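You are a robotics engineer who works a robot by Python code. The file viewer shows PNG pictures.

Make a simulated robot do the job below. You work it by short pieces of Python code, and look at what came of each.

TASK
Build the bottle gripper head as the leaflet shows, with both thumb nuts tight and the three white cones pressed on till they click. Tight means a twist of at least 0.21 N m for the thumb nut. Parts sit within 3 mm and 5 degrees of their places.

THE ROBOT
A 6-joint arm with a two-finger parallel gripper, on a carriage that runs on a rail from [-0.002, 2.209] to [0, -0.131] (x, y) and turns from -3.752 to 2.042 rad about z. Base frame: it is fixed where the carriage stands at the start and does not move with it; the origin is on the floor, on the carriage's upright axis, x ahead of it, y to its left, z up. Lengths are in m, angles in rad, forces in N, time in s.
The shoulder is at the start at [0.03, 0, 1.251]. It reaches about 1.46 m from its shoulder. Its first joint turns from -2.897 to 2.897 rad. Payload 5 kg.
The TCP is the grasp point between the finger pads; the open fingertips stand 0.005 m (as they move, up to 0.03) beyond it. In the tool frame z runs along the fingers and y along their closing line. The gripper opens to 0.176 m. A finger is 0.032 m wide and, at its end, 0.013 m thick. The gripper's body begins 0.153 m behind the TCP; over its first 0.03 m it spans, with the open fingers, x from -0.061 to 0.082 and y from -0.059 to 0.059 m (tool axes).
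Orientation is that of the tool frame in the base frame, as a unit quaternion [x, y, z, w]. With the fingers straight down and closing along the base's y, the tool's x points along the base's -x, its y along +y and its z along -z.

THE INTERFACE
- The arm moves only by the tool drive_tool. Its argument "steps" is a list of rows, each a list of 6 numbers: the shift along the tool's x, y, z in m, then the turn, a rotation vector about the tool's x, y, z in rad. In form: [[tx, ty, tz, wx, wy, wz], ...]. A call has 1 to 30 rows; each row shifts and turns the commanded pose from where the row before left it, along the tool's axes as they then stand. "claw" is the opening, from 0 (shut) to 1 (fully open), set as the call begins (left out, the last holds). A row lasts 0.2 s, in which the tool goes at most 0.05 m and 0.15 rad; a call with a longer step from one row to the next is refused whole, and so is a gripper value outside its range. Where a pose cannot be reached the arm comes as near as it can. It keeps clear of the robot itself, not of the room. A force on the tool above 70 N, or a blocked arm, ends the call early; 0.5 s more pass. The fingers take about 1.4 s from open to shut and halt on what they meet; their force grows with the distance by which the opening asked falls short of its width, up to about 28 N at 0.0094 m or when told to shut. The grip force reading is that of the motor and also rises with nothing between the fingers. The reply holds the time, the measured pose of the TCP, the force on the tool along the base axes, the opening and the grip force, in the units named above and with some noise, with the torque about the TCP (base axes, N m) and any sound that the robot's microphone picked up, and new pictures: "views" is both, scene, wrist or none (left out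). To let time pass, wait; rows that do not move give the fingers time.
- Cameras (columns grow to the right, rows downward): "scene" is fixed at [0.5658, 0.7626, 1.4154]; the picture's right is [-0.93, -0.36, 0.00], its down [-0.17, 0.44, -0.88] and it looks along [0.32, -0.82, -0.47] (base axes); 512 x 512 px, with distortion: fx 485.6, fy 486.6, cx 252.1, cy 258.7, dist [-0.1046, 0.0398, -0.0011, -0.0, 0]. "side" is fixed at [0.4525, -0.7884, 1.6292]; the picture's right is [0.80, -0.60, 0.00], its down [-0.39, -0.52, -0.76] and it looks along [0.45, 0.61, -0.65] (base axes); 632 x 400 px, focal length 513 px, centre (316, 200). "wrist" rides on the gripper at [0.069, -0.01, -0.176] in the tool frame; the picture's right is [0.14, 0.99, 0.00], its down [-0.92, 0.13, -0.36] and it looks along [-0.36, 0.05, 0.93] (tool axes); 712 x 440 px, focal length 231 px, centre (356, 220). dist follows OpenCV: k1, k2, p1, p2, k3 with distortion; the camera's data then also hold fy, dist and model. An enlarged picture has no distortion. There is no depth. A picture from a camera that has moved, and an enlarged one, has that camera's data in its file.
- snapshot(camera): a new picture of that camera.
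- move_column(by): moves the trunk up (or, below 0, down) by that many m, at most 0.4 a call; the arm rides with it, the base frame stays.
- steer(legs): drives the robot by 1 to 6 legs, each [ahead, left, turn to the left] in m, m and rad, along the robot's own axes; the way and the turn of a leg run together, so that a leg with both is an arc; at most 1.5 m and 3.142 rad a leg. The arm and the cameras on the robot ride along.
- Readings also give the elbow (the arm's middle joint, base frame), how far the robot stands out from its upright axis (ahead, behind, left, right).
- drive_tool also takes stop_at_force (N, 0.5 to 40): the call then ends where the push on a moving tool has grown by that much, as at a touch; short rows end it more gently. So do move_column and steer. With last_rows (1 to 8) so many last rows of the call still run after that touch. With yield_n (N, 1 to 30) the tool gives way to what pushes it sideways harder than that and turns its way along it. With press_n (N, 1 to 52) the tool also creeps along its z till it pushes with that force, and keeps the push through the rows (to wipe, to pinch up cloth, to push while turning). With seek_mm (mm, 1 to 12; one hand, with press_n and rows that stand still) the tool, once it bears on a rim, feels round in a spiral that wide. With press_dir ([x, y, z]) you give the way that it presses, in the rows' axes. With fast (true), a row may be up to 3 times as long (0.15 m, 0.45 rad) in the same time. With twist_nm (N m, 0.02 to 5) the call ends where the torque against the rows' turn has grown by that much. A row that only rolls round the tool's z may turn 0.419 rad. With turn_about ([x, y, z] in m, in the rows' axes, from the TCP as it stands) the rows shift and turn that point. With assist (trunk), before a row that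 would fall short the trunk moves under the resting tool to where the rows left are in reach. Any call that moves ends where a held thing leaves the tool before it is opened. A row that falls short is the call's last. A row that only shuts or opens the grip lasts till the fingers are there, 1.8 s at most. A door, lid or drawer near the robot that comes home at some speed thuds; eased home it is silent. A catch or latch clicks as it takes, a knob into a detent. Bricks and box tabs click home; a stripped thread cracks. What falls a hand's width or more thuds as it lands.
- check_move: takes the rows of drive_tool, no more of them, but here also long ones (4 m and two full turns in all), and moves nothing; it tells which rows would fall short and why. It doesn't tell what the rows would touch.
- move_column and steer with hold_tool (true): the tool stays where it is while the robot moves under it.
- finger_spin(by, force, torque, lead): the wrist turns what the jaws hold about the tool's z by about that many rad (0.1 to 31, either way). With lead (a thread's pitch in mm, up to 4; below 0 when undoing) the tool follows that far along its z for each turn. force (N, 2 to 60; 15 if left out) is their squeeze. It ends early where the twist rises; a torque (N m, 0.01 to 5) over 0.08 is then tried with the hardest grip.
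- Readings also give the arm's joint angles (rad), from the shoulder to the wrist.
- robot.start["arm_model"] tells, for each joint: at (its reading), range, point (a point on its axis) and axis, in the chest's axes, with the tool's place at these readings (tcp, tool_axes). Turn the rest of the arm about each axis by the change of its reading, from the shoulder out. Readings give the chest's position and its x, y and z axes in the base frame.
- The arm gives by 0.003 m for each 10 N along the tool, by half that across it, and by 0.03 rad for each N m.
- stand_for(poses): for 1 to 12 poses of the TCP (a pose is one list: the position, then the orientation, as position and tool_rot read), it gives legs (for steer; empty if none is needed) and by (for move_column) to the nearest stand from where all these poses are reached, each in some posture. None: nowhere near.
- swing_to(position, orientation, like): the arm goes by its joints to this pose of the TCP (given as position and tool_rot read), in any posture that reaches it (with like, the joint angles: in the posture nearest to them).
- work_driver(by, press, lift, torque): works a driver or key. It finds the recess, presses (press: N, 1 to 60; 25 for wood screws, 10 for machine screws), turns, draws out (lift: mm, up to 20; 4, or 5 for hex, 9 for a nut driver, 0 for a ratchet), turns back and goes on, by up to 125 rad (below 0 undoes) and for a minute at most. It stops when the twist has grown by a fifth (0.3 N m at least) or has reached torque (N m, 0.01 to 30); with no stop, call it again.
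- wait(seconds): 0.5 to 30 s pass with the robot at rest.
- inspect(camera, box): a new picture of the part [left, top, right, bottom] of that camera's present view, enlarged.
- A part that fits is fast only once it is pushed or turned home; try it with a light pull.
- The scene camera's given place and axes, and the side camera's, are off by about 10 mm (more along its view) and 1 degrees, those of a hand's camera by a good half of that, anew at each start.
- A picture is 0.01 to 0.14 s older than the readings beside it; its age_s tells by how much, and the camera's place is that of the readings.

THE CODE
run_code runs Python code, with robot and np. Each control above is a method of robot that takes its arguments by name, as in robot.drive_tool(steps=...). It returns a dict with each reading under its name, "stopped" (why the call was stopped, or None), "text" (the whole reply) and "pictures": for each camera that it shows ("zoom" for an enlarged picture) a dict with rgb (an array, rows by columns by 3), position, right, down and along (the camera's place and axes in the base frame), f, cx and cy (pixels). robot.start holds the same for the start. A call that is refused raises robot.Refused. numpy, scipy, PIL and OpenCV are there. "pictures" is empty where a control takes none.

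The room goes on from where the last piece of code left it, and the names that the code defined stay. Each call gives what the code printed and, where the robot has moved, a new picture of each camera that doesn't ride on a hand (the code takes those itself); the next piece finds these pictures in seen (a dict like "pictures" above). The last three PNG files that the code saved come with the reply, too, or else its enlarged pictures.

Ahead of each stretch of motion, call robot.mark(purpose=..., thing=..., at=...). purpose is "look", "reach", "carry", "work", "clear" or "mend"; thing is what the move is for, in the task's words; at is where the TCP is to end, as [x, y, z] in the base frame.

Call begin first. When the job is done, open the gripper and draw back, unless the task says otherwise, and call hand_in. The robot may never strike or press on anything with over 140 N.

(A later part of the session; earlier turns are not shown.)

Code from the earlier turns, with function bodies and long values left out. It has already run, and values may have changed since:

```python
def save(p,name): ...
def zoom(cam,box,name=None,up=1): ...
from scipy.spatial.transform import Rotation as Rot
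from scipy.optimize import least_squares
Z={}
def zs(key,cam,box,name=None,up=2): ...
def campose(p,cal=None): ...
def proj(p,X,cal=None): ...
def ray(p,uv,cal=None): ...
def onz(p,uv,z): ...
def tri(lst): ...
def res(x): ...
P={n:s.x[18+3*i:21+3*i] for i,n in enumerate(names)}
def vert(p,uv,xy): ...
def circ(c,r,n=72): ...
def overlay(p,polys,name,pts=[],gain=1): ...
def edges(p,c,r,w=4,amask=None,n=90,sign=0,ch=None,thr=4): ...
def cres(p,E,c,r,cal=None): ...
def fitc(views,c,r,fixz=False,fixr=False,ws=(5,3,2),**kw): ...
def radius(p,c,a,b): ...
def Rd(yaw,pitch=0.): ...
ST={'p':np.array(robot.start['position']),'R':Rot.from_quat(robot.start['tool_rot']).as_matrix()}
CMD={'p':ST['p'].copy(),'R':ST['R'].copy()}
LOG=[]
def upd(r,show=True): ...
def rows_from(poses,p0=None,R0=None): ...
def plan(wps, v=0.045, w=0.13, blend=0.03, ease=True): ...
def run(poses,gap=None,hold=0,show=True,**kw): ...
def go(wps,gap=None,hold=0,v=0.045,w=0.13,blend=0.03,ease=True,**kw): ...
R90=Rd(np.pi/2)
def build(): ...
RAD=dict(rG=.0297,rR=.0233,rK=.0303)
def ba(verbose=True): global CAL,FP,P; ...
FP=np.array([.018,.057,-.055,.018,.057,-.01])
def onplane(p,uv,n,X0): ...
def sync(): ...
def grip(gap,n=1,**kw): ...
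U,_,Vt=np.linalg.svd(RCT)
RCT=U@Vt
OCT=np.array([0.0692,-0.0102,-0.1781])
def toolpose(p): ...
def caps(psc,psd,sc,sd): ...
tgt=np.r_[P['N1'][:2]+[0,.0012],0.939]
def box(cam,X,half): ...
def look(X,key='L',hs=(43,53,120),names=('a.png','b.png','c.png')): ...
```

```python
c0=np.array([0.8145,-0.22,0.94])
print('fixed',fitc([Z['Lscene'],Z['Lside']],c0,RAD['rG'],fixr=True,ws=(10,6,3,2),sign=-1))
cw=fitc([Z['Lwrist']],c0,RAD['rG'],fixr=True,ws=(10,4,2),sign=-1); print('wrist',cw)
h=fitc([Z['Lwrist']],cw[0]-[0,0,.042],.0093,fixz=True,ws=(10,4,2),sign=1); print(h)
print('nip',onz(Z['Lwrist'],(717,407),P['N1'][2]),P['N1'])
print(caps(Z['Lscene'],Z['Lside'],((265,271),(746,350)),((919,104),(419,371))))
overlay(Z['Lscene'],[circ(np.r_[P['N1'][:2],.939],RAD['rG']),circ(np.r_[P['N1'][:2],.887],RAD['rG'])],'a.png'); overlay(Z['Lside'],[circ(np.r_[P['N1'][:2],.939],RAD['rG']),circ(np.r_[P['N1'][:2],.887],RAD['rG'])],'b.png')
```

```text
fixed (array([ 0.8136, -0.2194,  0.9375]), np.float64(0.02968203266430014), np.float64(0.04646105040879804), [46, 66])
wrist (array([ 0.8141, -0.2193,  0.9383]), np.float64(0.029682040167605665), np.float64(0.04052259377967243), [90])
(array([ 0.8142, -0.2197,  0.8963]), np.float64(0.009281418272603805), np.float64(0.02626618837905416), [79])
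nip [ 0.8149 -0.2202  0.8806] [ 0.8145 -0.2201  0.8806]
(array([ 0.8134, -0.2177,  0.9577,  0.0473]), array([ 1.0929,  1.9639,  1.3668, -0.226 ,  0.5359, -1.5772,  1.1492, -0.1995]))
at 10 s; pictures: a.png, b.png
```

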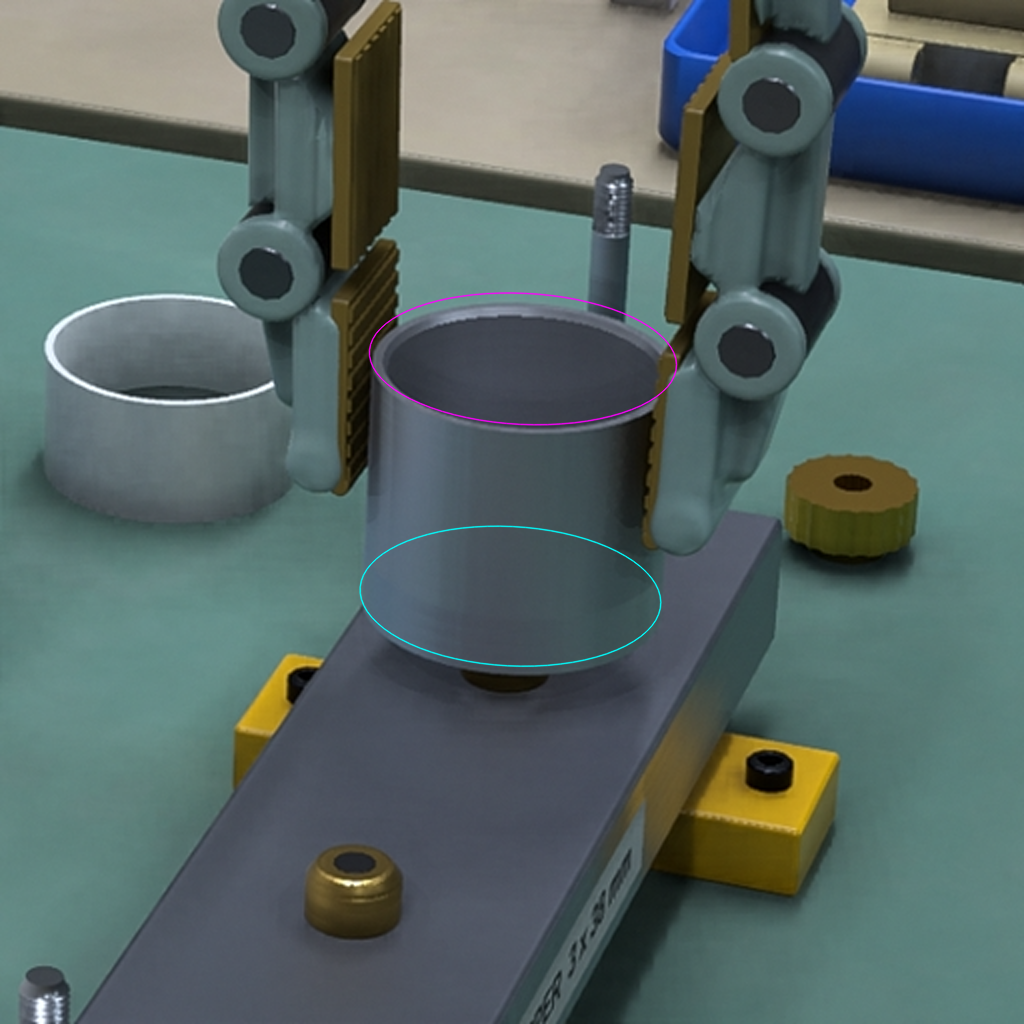

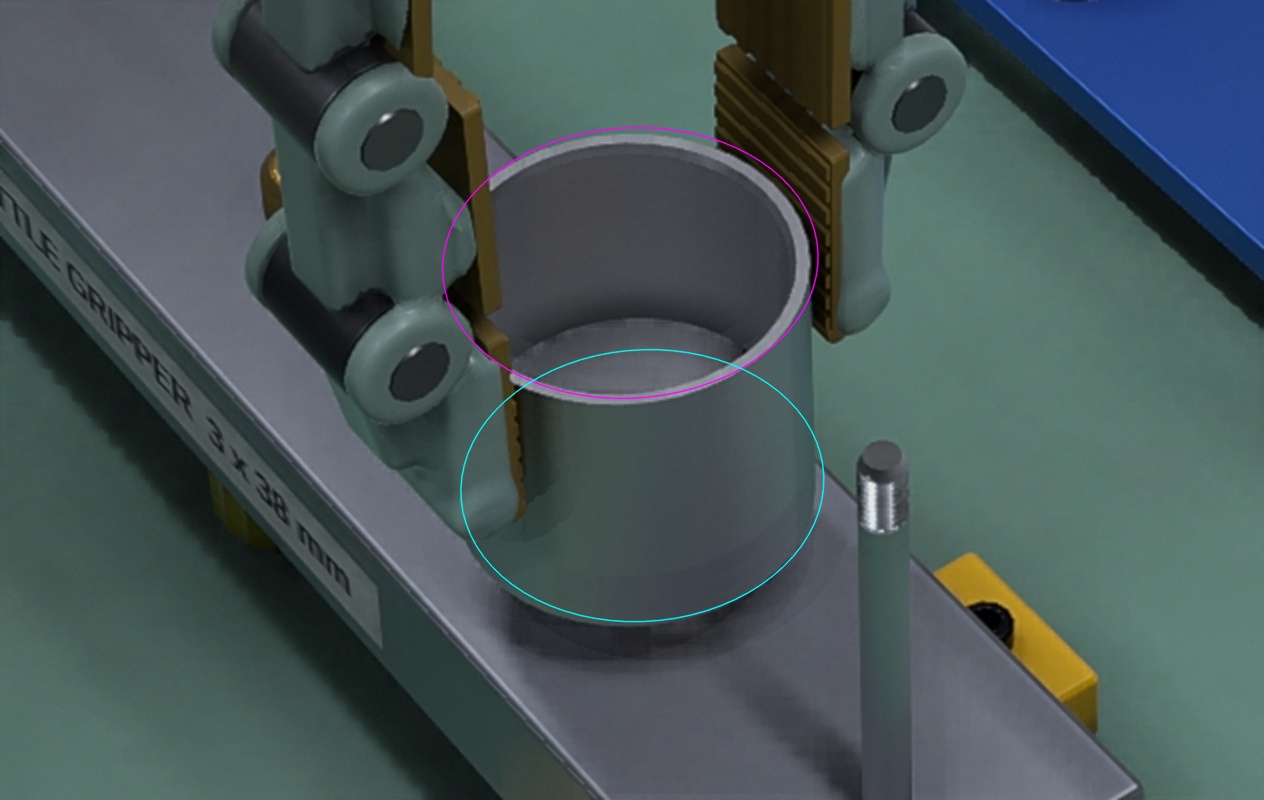

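```python
def true():
    p=robot.snapshot(camera='wrist')['pictures']['wrist']; return toolpose(p)
CMD['p']=true()[0]
a=CMD['p']+[.0008,-.0006,-.004]
r=run([(a,R90),(a-[0,0,.005],R90),(a-[0,0,.009],R90),(a-[0,0,.012],R90),(a-[0,0,.0145],R90),(a-[0,0,.016],R90)],stop_at_force=8)
print(true()[0]); look(P['N1']+[0,0,.02])
print('fixed',fitc([Z['Lscene'],Z['Lside']],np.r_[P['N1'][:2],.921],RAD['rG'],fixr=True,ws=(10,6,3,2),sign=-1))
```

```text
t 11.0 p [ 0.8145 -0.2207  0.9216] cmd-p mm [-0.3  2.6 -4.4] rot err [ 0.  0. -0.] F [-0.8, -2.3, 7.5] T [-0.03, 0.1, -0.01] gap 0.0591 gf 27.7 stop None ["joints allow a turn about the tool's z of: [1.571, -4.189]"]
[ 0.8149 -0.2194  0.9206]
fixed (array([ 0.8148, -0.2201,  0.9215]), np.float64(0.02968203463716997), np.float64(0.04682073168282841), [57, 66])
at 11 s; pictures: scene, side, a.png, b.png, c.png
```

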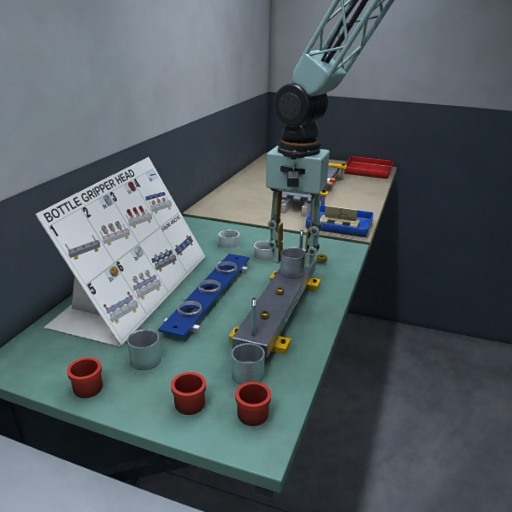

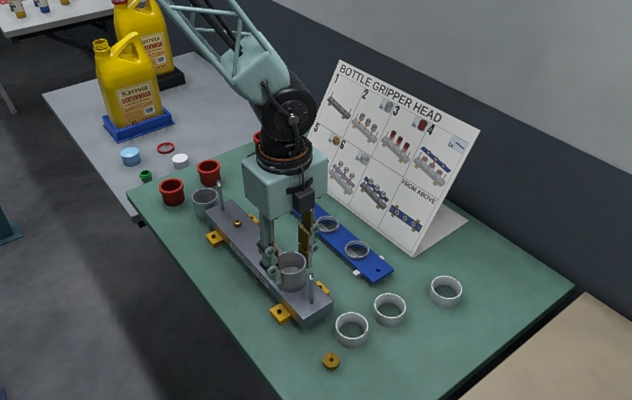

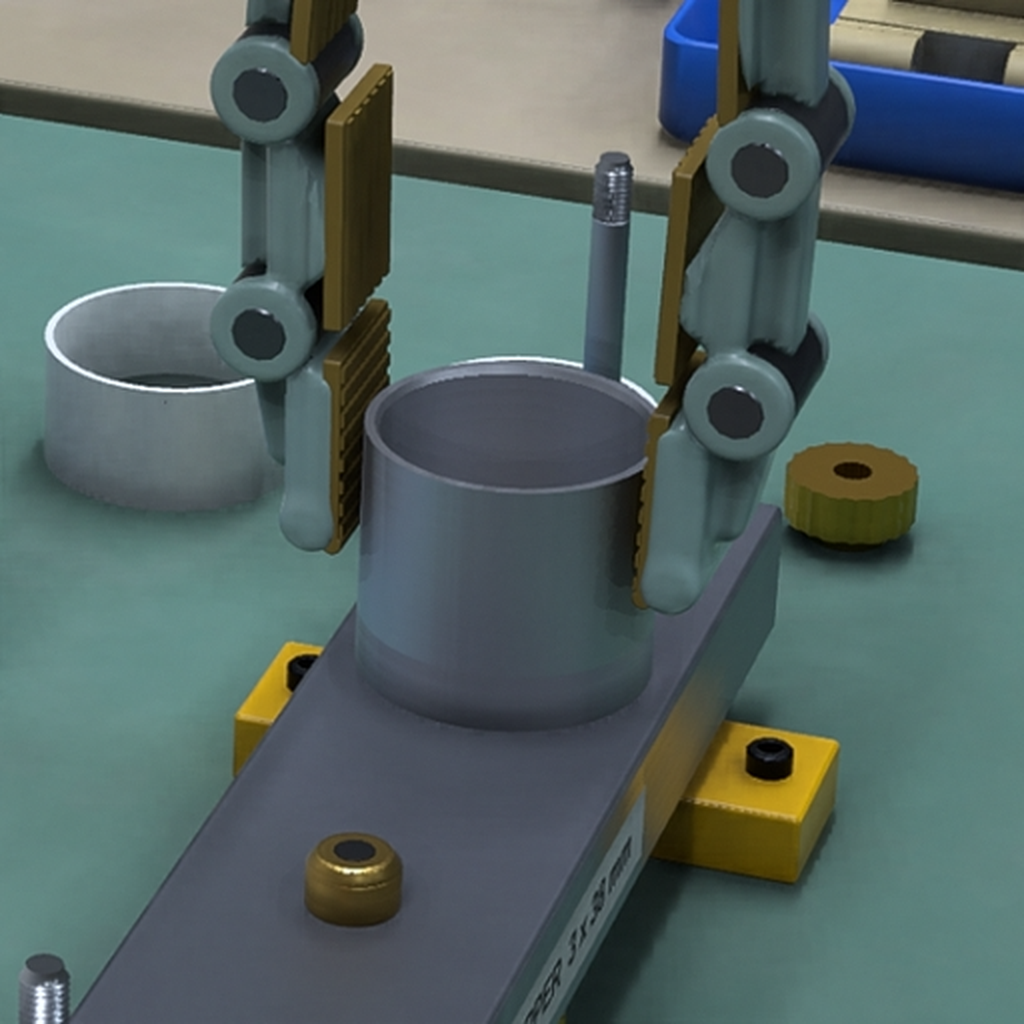

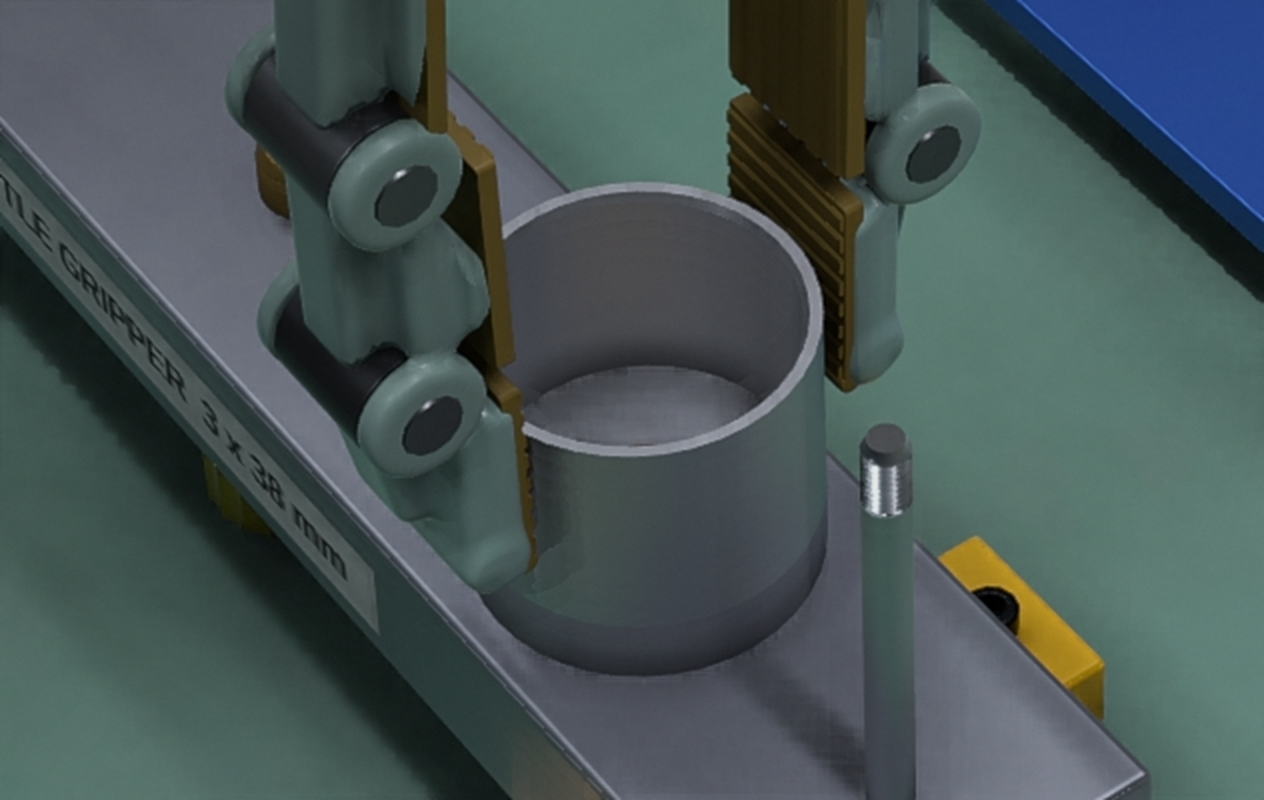

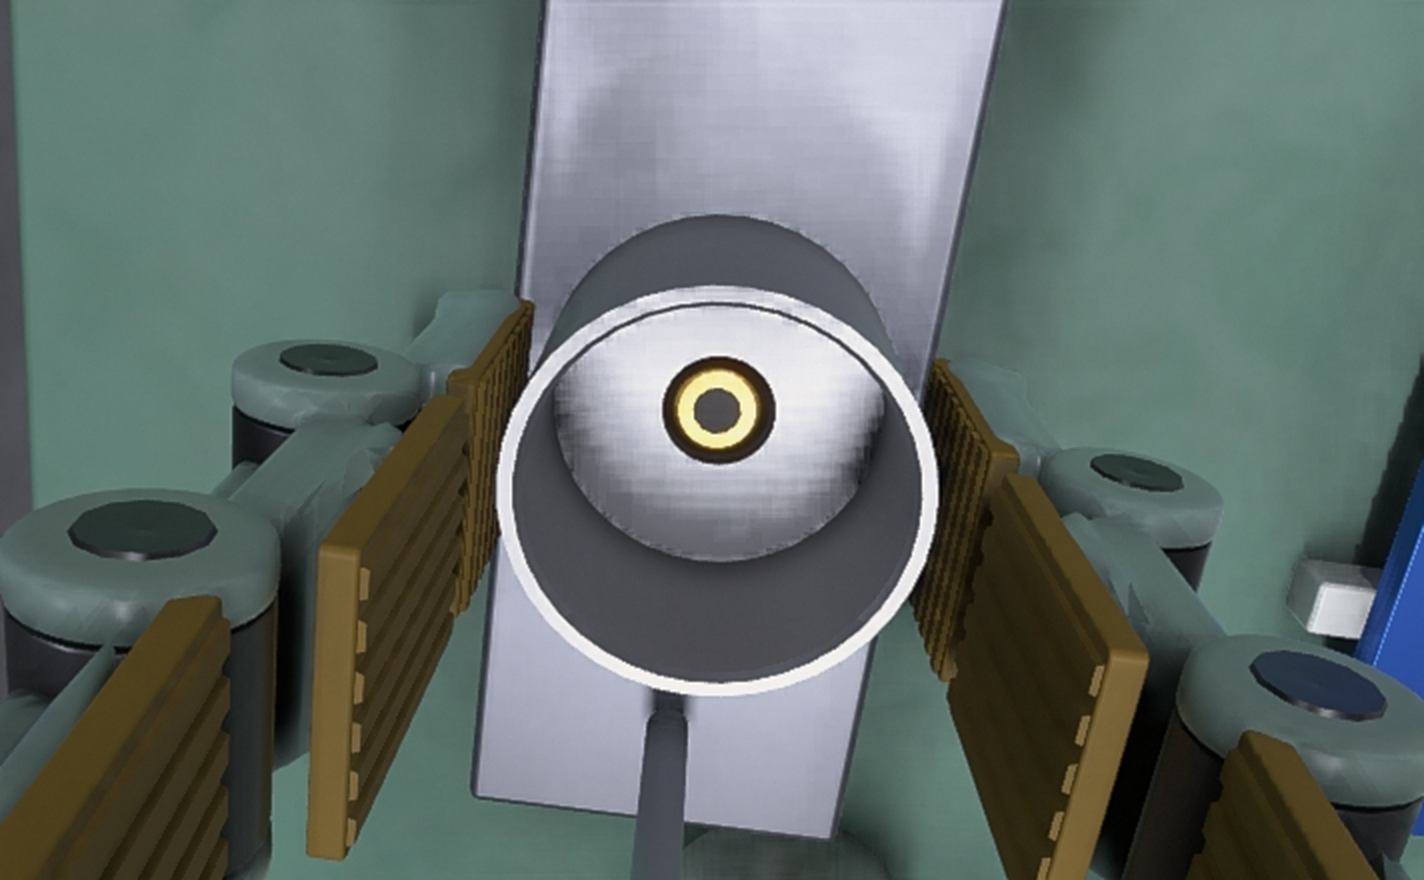

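```python
def resync(k=0.6):
    t=true()[0]; print('true',t,'res mm',np.round((t-CMD['p'])*1e3,1)); CMD['p']=CMD['p']+k*(t-CMD['p']); return t
def release(thing,gap=0.078,up=0.06):
    robot.mark(purpose='clear',thing=thing,at=list(CMD['p']+[0,0,up]))
    run([(CMD['p']+[0,0,.002],CMD['R'])],gap=gap,hold=1)
release('first grey cup')
g=np.r_[P['G2'][:2],0.8755]
robot.mark(purpose='reach',thing='second grey cup',at=list(g))
go([np.r_[CMD['p'][:2],0.995],np.r_[g[:2],0.995],g],blend=.04,hold=1)
resync()
r=grip(0.048)
def inhand(rad,dz,sign=-1,ch=None,name='c.png',ws=(12,5,2)):
    t,R=true(); p=zs('H','wrist',box('wrist',t+[0,0,dz],110),name)
    c,r_,m,n=fitc([p],t+[0,0,dz],rad,fixr=True,ws=ws,sign=sign,ch=ch); print('in hand (base axes)',np.round((c-t)*1e3,2),'fit',round(m,3),n,'true',t); return c-t
off=inhand(RAD['rG'],.001)
```

```text
t 11.9 p [ 0.8156 -0.2185  0.9201] cmd-p mm [-1.4  0.4 -0.9] rot err [ 0.0014  0.0014 -0.    ] F [0.2, 0.0, -0.1] T [0.01, -0.03, 0.01] gap 0.0775 gf 0.0 stop None ["joints allow a turn about the tool's z of: [1.571, -4.189]"]
t 15.2 p [0.8029 0.1104 0.877 ] cmd-p mm [-0.7  0.3 -1.5] rot err [ 0.0014 -0.0014 -0.    ] F [-0.6, 0.1, -0.2] T [0.02, 0.0, 0.01] gap 0.0775 gf 0.0 stop None ["joints allow a turn about the tool's z of: [1.222, -4.712]"]
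true [0.8038 0.1113 0.8769] res mm [1.5 0.5 1.4]
t 16.0 p [0.803  0.1104 0.8768] cmd-p mm [ 0.2  0.7 -0.5] rot err [ 0.  0. -0.] F [0.3, 0.0, 0.7] T [-0.01, 0.02, 0.03] gap 0.058 gf 25.3 stop None ['mean force: [-0.29, -0.15, 0.0]', "joints allow a turn about the tool's z of: [1.222, -4.712]"]
in hand (base axes) [ 0.69 -0.9  -0.19] fit 0.031 [90] true [0.804  0.1113 0.8767]
at 16 s; pictures: scene, side, c.png
```

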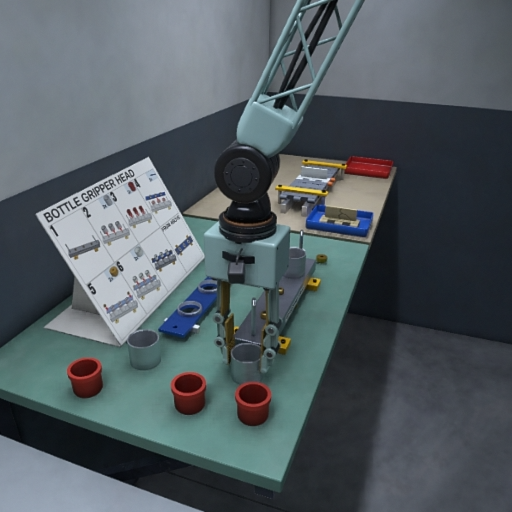

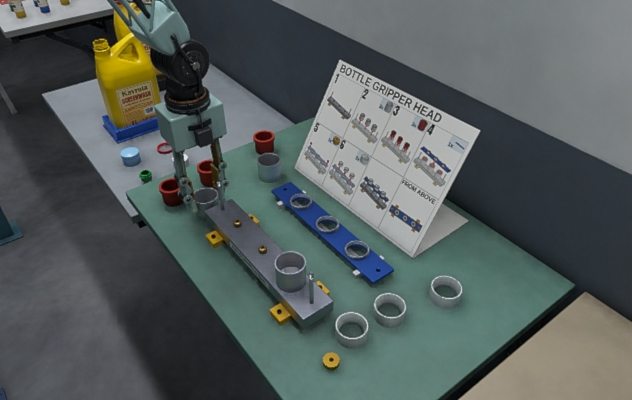

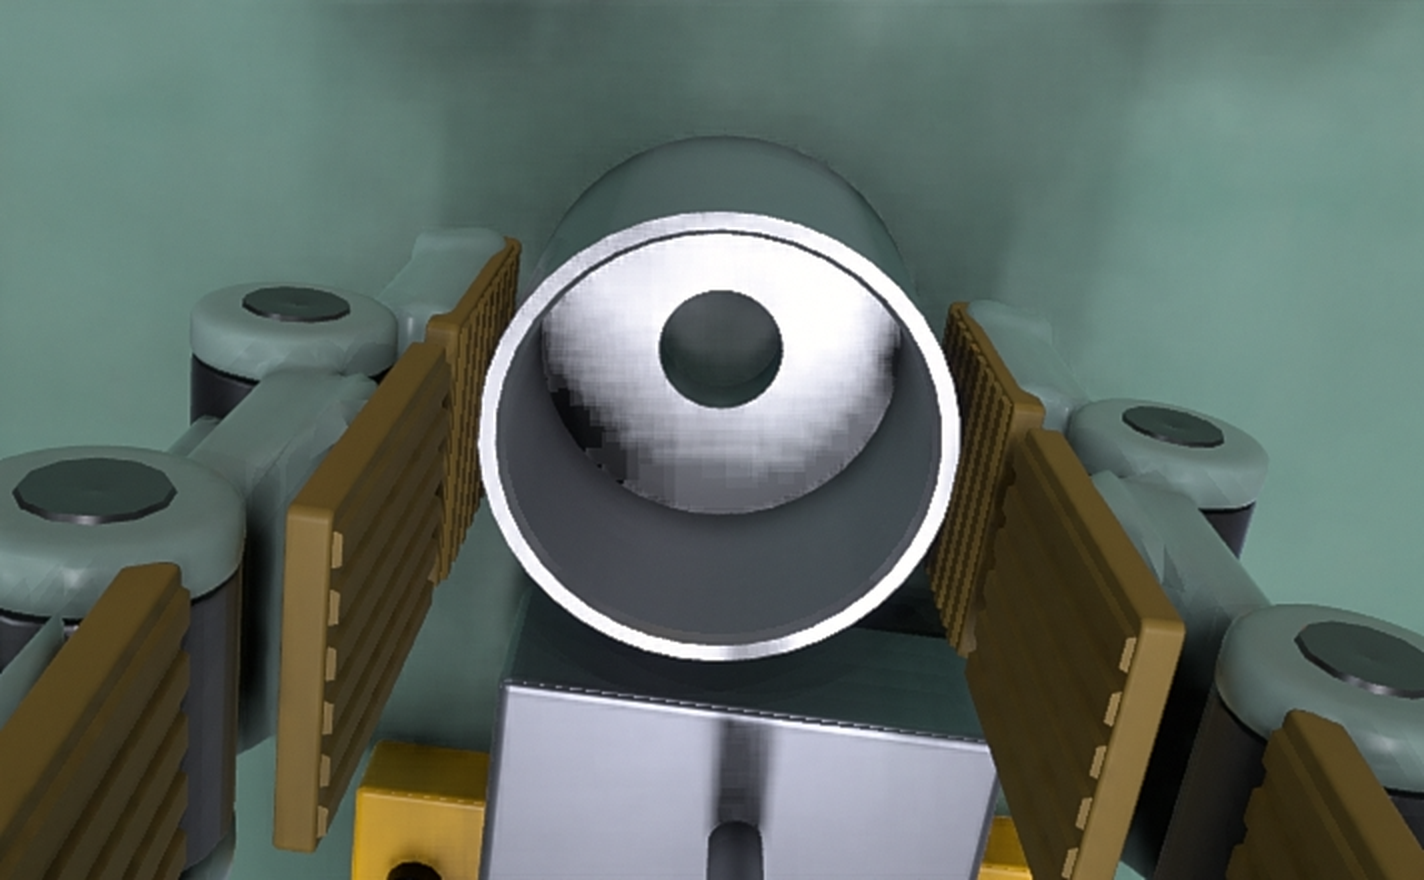

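```python
def seat(dxy,dist,F=8,R=None):
    R=CMD['R'] if R is None else R
    a=CMD['p']+[dxy[0],dxy[1],0]; zz=[.004]
    while zz[-1]<dist-1e-6: zz.append(min(dist,zz[-1]+(.005 if dist-zz[-1]>.009 else .0025)))
    r=run([(a-[0,0,z],R) for z in zz],stop_at_force=F)
    t=true()[0]; print('true',t)
    if r['stopped']: CMD['p']=t.copy()
    return r,t
def place_cup(n,off,thing,zt=1.02):
    tgt=np.r_[P[n][:2]-off[:2]+[.0004,0],0.9385-off[2]]
    robot.mark(purpose='carry',thing=thing,at=[tgt[0],tgt[1],0.921])
    go([np.r_[CMD['p'][:2],zt],np.r_[tgt[:2],min(zt,1.012)],tgt],hold=2,blend=.03)
    t=true()[0]; d=tgt-t; print('res mm',np.round(d*1e3,1))
    look(P[n]+[0,0,.03])
    c=fitc([Z['Lscene'],Z['Lside']],t+off,RAD['rG'],fixr=True,ws=(6,3,2),sign=-1); print('fixed',c,P[n])
    assert np.abs(c[0]-t-off).max()<.002
    r,t2=seat(d[:2],t[2]+off[2]-0.9215+.003)
    return t2
t=place_cup('N2',off,'second grey cup',1.025)
look(P['N2']+[0,0,.03],hs=(43,0,120)); print('cup top',t[2]+off[2])
```

```text
t 17.9 p [0.8088 0.0373 1.0216] cmd-p mm [   5.6 -155.1  -82.9] rot err [-0.0028  0.0028 -0.0028] F [-0.5, -0.9, -0.8] T [0.39, 0.1, -0.03] gap 0.0485 gf 0.1 stop stopped in row 8: the held thing left the tool; the commanded pose is now the measured one ["joints allow a turn about the tool's z of: [1.396, -4.538]", 'stopped in row 8: the held thing left the tool; the commanded pose is now the measured one']
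res mm [   6.7 -153.5  -82. ]
fixed (array([0.8122, 0.0236, 1.0156]), np.float64(0.02968204017793569), np.float64(0.11313040654355698), [12, 0]) [ 0.8147 -0.1187  0.881 ]
Traceback (most recent call last):
  File "code30", line 19, in <module>
    t=place_cup('N2',off,'second grey cup',1.025)
  File "code30", line 16, in place_cup
    assert np.abs(c[0]-t-off).max()<.002
           ^^^^^^^^^^^^^^^^^^^^^^^^^^^^^
AssertionError
at 18 s; pictures: scene, side, a.png, b.png, c.png
```

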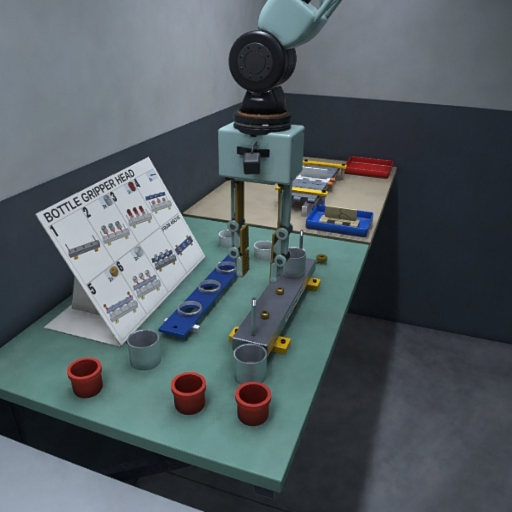

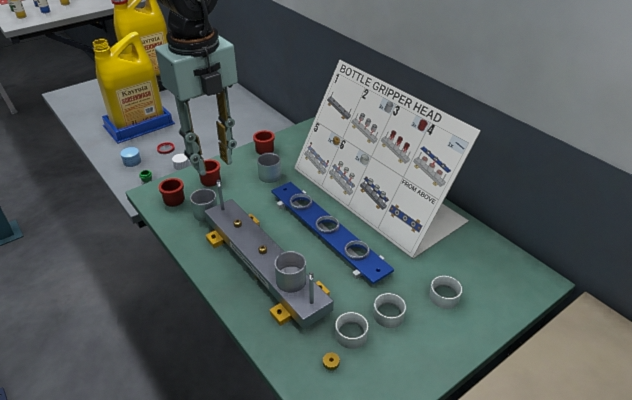

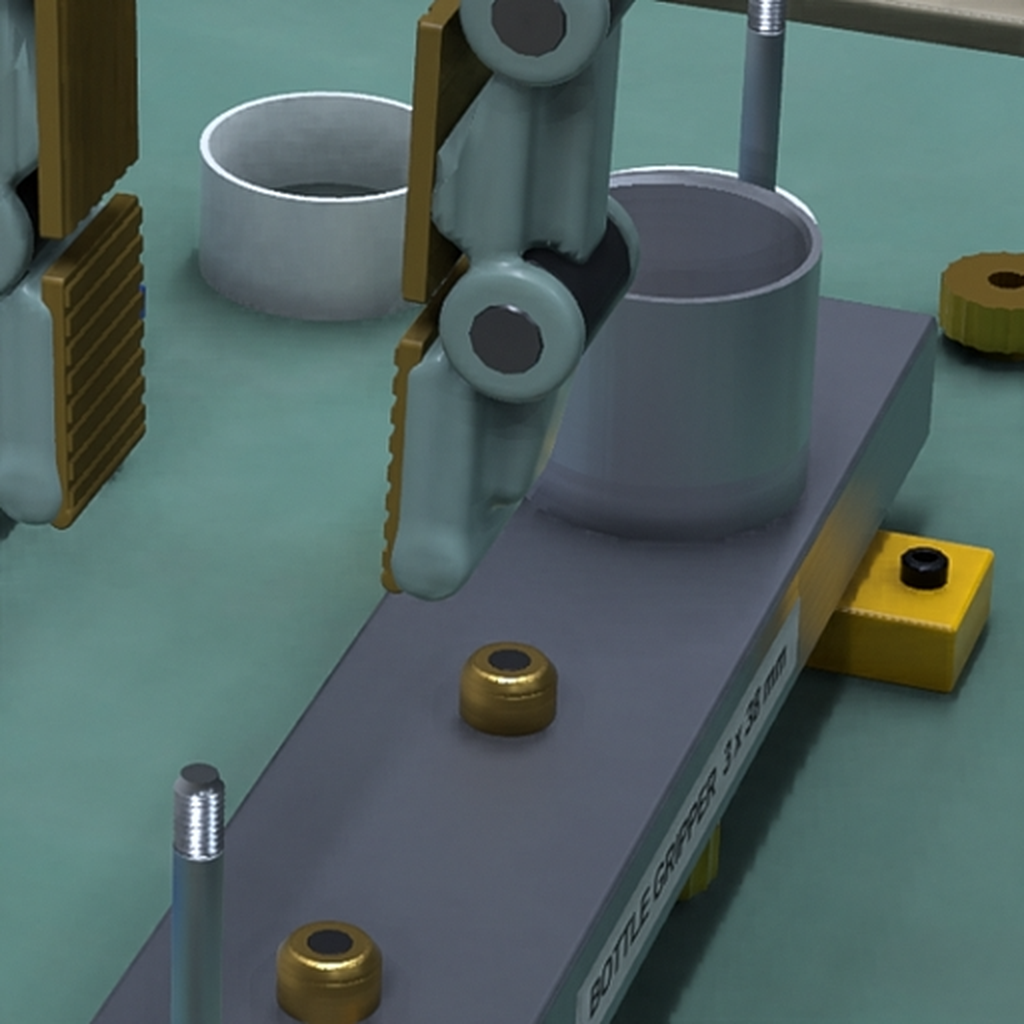

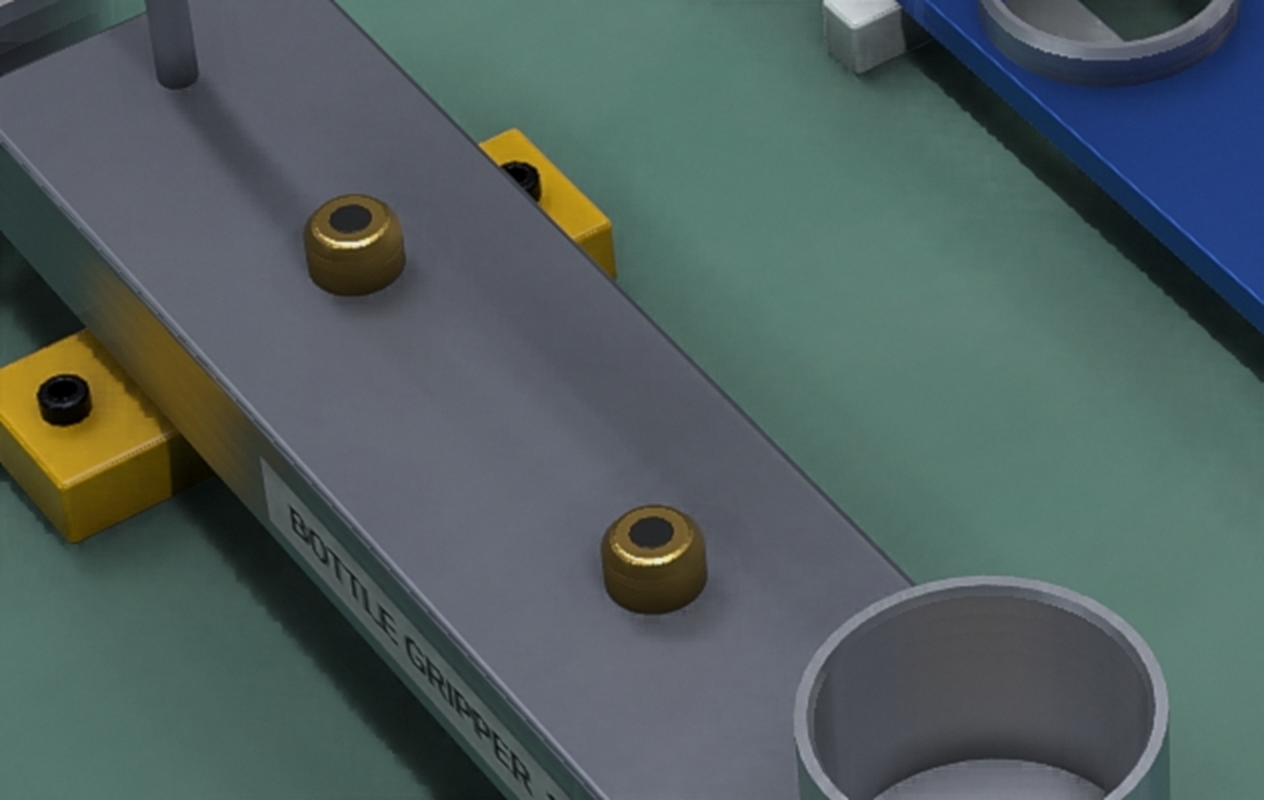

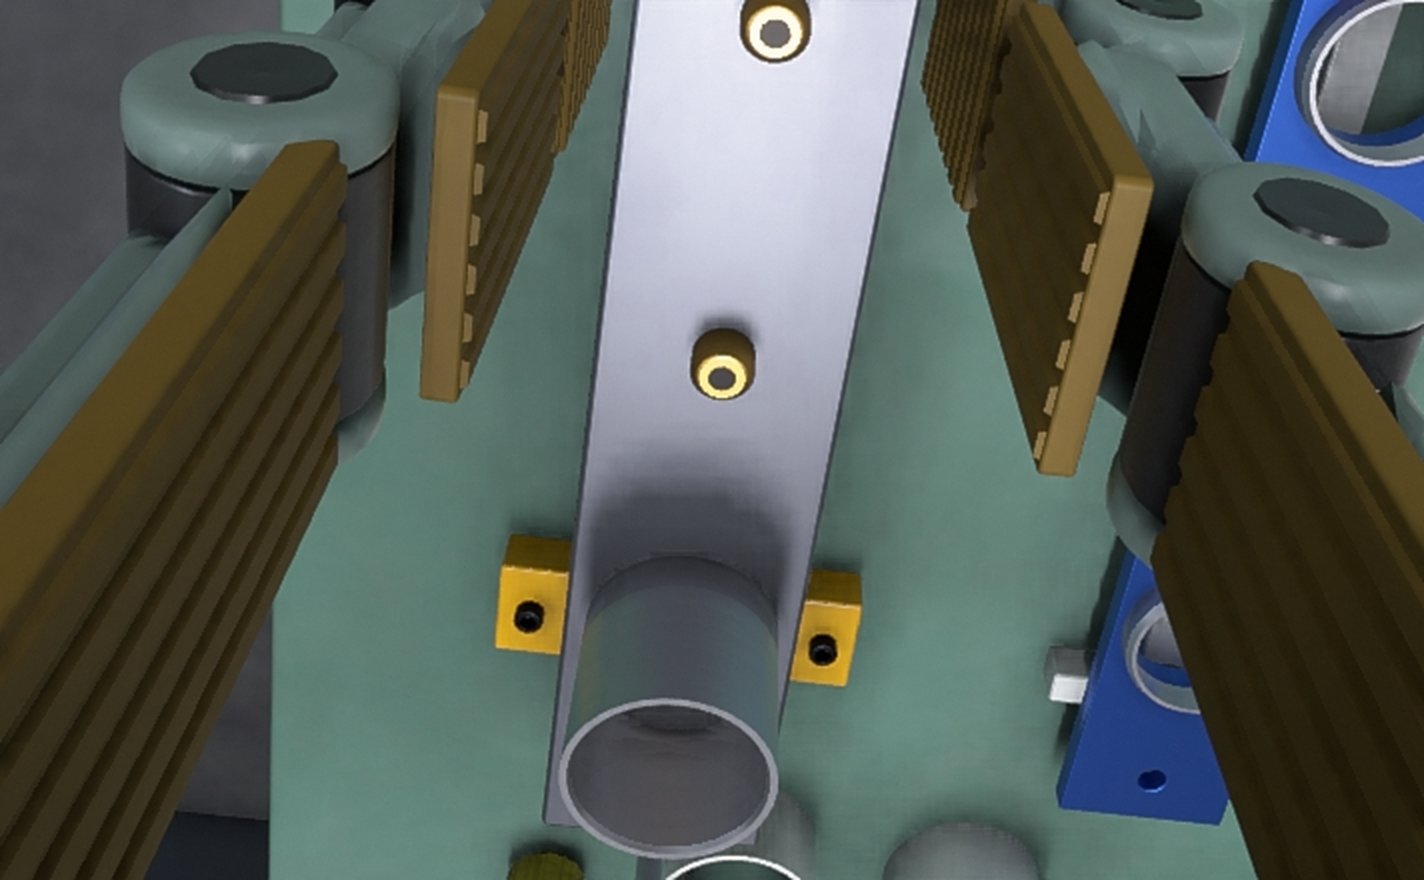

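```python
print(LOG[-1]['text'])
look(P['G2']-[0,0,.02])
print(fitc([Z['Lscene'],Z['Lside']],P['G2']+[-.005,0,0],RAD['rG'],fixr=True,ws=(20,10,6,3,2),sign=-1))
print(fitc([Z['Lwrist']],P['G2']+[-.005,0,0],RAD['rG'],fixr=True,ws=(20,10,6,3,2),sign=-1))
```

```text
time_s: 17.9
position: [0.8088, 0.0373, 1.0216]
tool_rot: [0.706, 0.708, 0.002, 0.0]
ft_force: [-0.5, -0.9, -0.8]
ft_torque: [0.39, 0.1, -0.03]
finger_gap: 0.0485
finger_force: 0.1
joint angles: [-0.049, 0.724, 0.0, 1.785, 0.003, 0.63, 1.616]
elbow: [0.4949, 0.0213, 1.708]
joints allow a turn about the tool's z of: [1.396, -4.538]
trunk travel left (down, up): [-0.218, 0.132]
robot x, y, heading: [-0.0004, -0.0017, 0.001]
stands out: [0.867, 0.247, 2.439, 0.361]
chest position: [0.0014, -0.0014, 1.252]
chest axes: [[1.0, -0.0001, -0.0003], [0.0001, 1.0, 0.0013], [0.0003, -0.0013, 1.0]]
stopped in row 8: the held thing left the tool; the commanded pose is now the measured one
(array([0.7981, 0.1108, 0.8767]), np.float64(0.02968199102353603), np.float64(0.11129179801870441), [90, 90])
(array([0.7984, 0.1082, 0.8766]), np.float64(0.029682040144605924), np.float64(0.030012020109042303), [90])
at 18 s; pictures: a.png, b.png, c.png
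```

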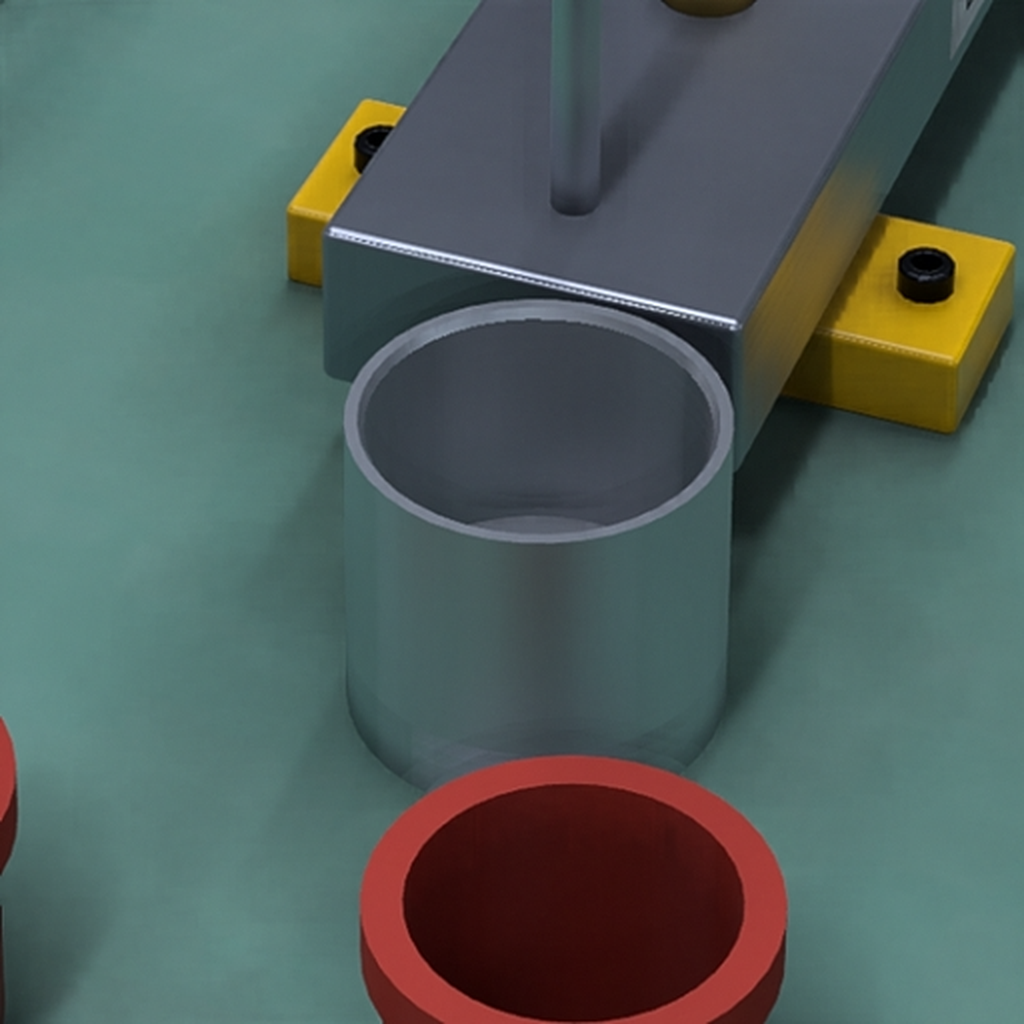

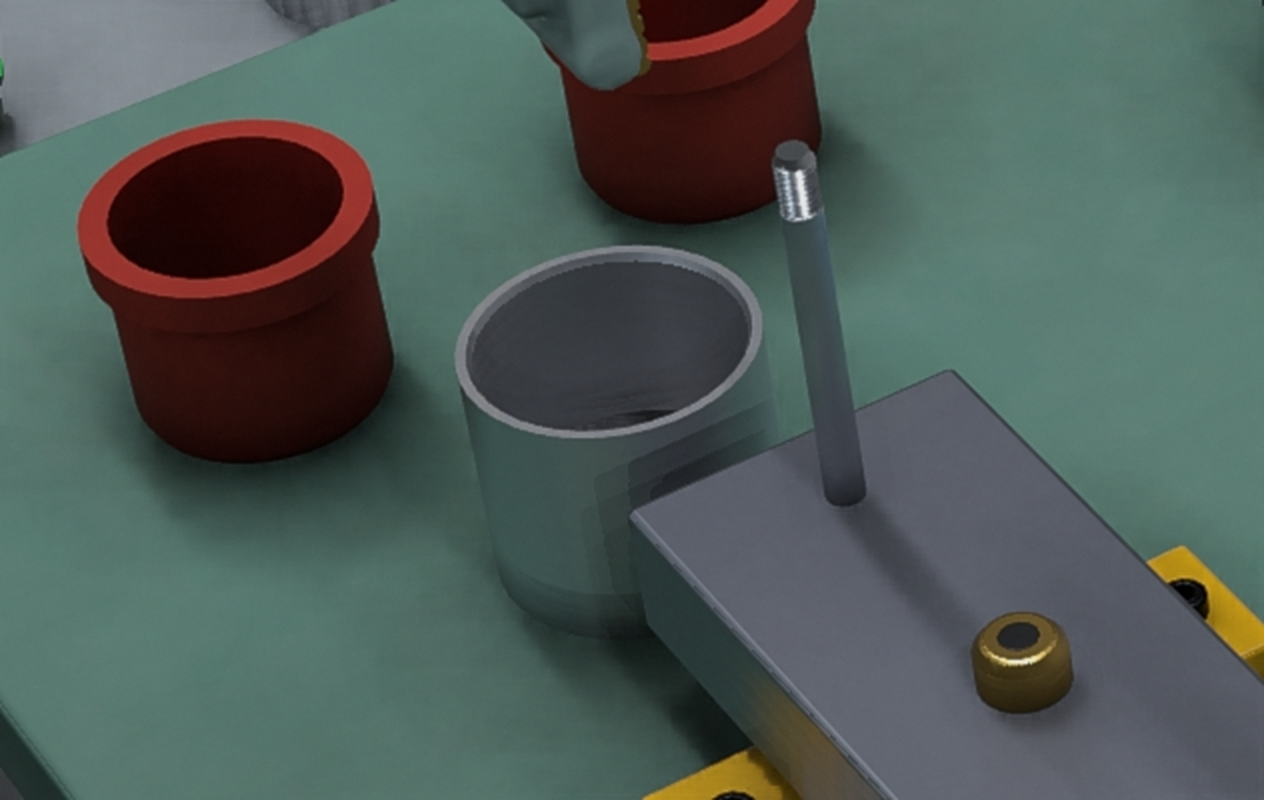

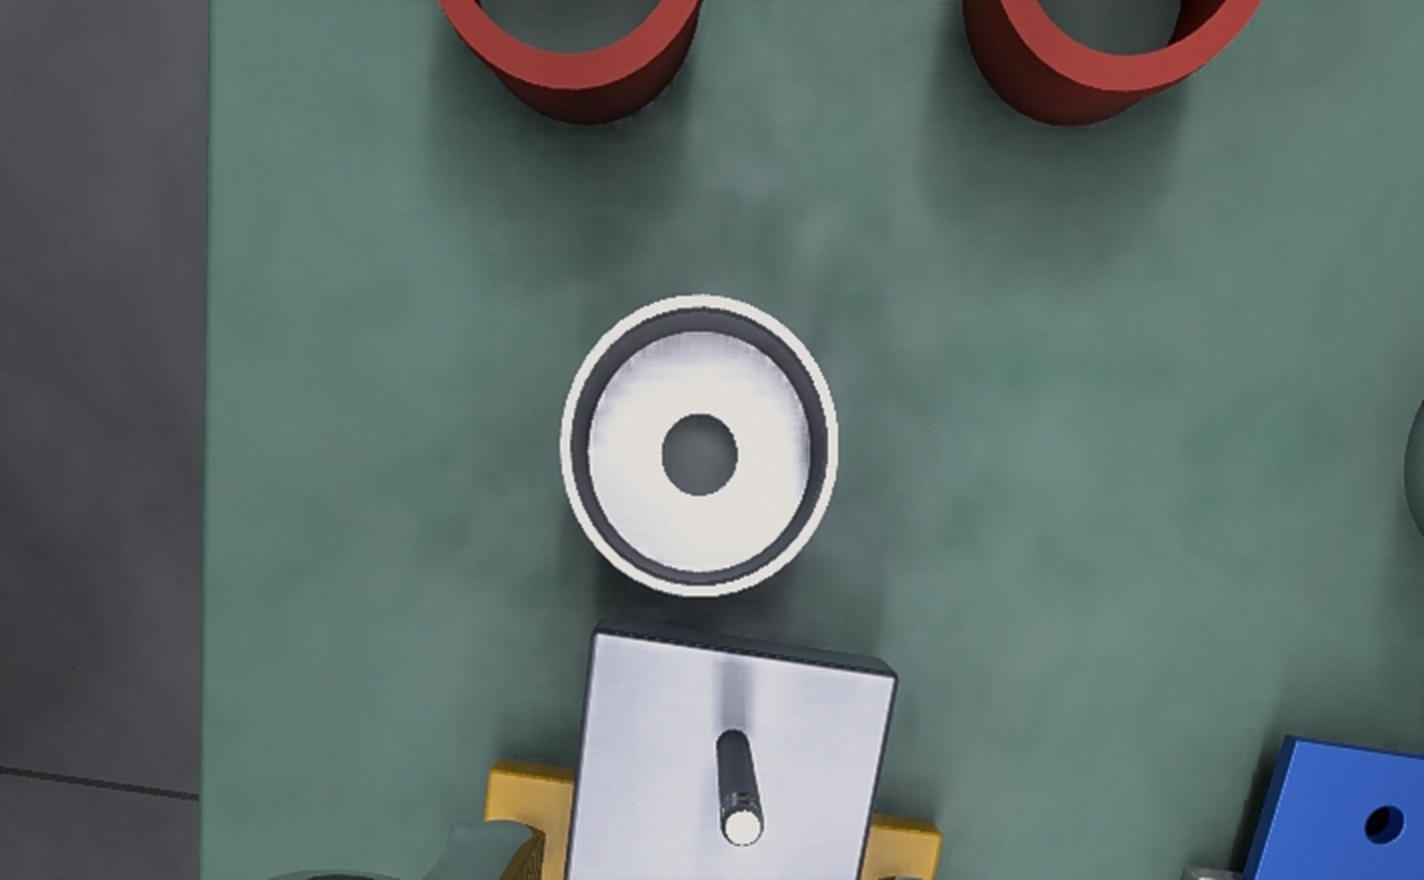

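```python
_run=run
def run(poses,gap=None,hold=0,show=True,**kw):
    r=_run(poses,gap,hold,show,**kw)
    if r['stopped']:
        CMD['p'],CMD['R']=ST['p'].copy(),(CMD['R'] if Rot.from_matrix(CMD['R']@ST['R'].T).magnitude()<.002 else ST['R'].copy())
        if 'left the tool' in r['stopped'] or ('stop_at_force' not in kw and 'twist_nm' not in kw and 'seek_mm' not in kw): raise RuntimeError(r['stopped'])
    return r
CMD['p']=ST['p'].copy(); CMD['R']=ST['R'].copy()
P['G2']=np.array([0.7981,0.1105,0.8767])
g=np.r_[P['G2'][:2],0.867]
robot.mark(purpose='mend',thing='second grey cup',at=list(g))
go([(np.r_[g[:2],0.99],R90),g],gap=0.078,blend=.03,v=.04,hold=1)
t,R=true(); print(Rot.from_matrix(R@R90.T).as_rotvec()); resync()
r=grip(0.0,2)
off=inhand(RAD['rG'],.009)
```

```text
t 19.8 p [0.7971 0.1129 0.8663] cmd-p mm [ 1.  -2.4  0.7] rot err [-0.0028  0.     -0.0028] F [1.0, -0.2, -0.4] T [0.01, 0.04, 0.0] gap 0.0776 gf 0.1 stop None ["joints allow a turn about the tool's z of: [1.222, -4.712]"]
[0.0035 0.0014 0.0015]
true [0.7959 0.1125 0.8663] res mm [-2.2  2.  -0.7]
t 21.0 p [0.7967 0.1129 0.8664] cmd-p mm [ 0.1 -1.2  0.2] rot err [-0.0028  0.     -0.0028] F [-1.4, 0.9, 0.6] T [-0.02, -0.04, 0.04] gap 0.0578 gf 27.8 stop None ['mean force: [-0.03, -0.09, -0.01]', "joints allow a turn about the tool's z of: [1.222, -4.712]"]
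in hand (base axes) [ 0.72 -2.9   9.34] fit 0.028 [90] true [0.7955 0.1125 0.8663]
at 21 s; pictures: scene, side, c.png
```

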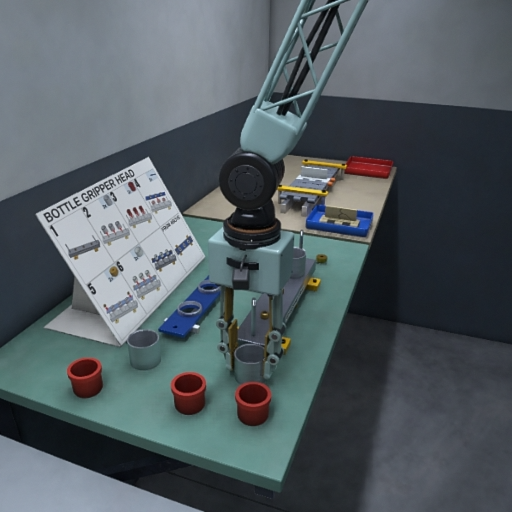

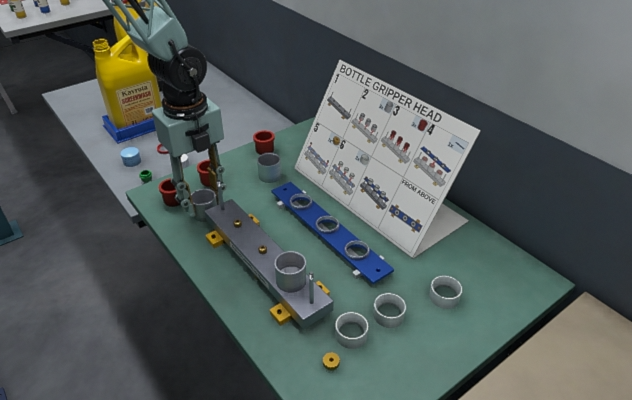

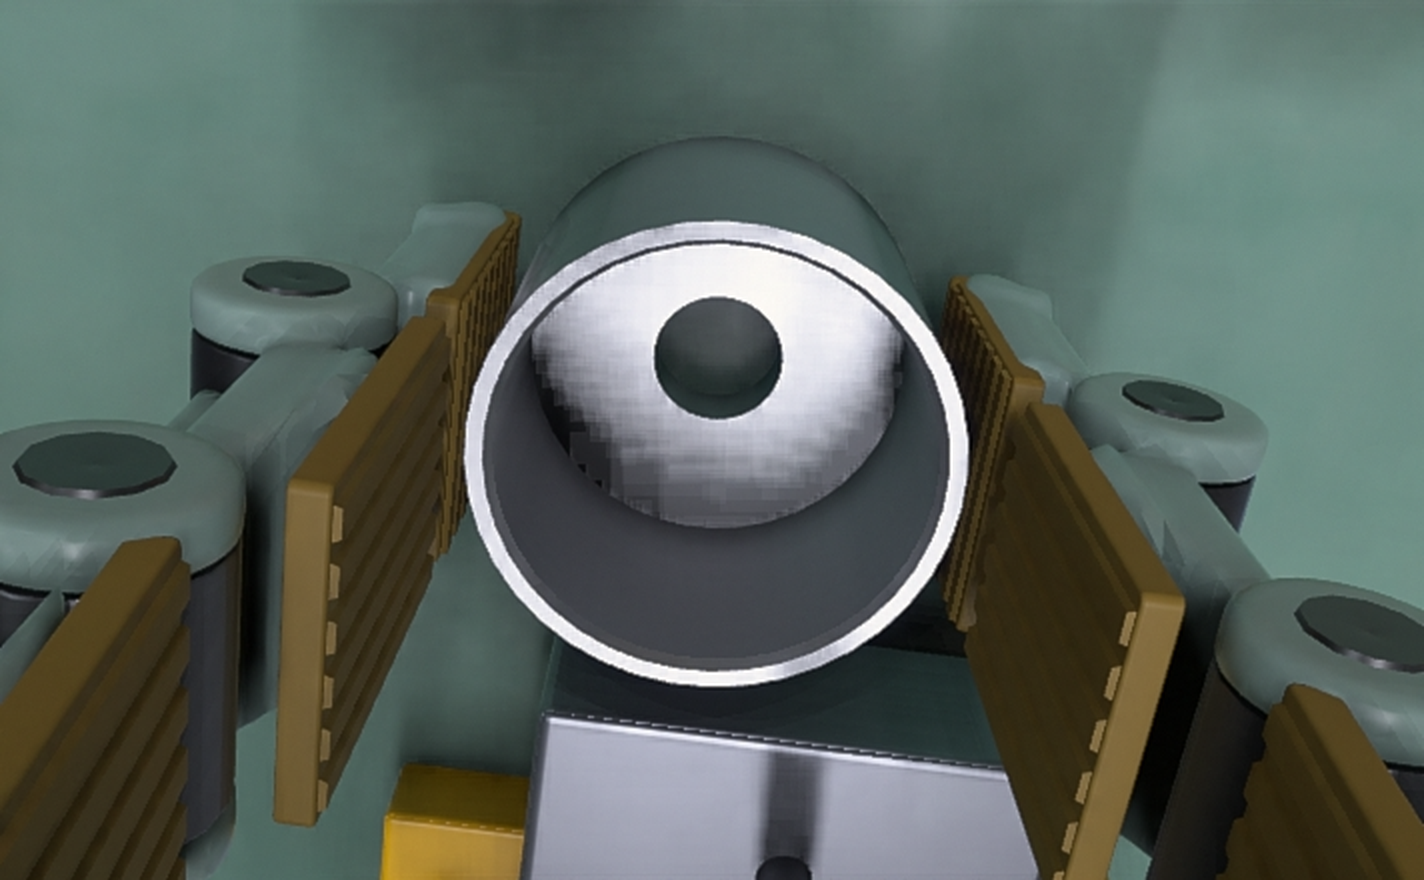

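```python
CMD['R']=true()[1]
robot.mark(purpose='carry',thing='second grey cup',at=[P['N2'][0],P['N2'][1],0.912])
go([(CMD['p']+[0,0,.03],R90)],v=.012,hold=2)
off=inhand(RAD['rG'],.009)
```

```text
t 22.5 p [0.7962 0.1119 0.8974] cmd-p mm [ 0.6 -0.2 -0.8] rot err [ 0.0014  0.0014 -0.0014] F [0.0, 0.1, -1.7] T [-0.01, -0.03, -0.01] gap 0.0578 gf 27.9 stop None ['mean force: [-0.11, -0.02, -1.15]', "joints allow a turn about the tool's z of: [1.222, -4.712]"]
in hand (base axes) [ 0.7  -2.8   9.49] fit 0.027 [90] true [0.7958 0.1129 0.8969]
at 22 s; pictures: scene, side, c.png
```

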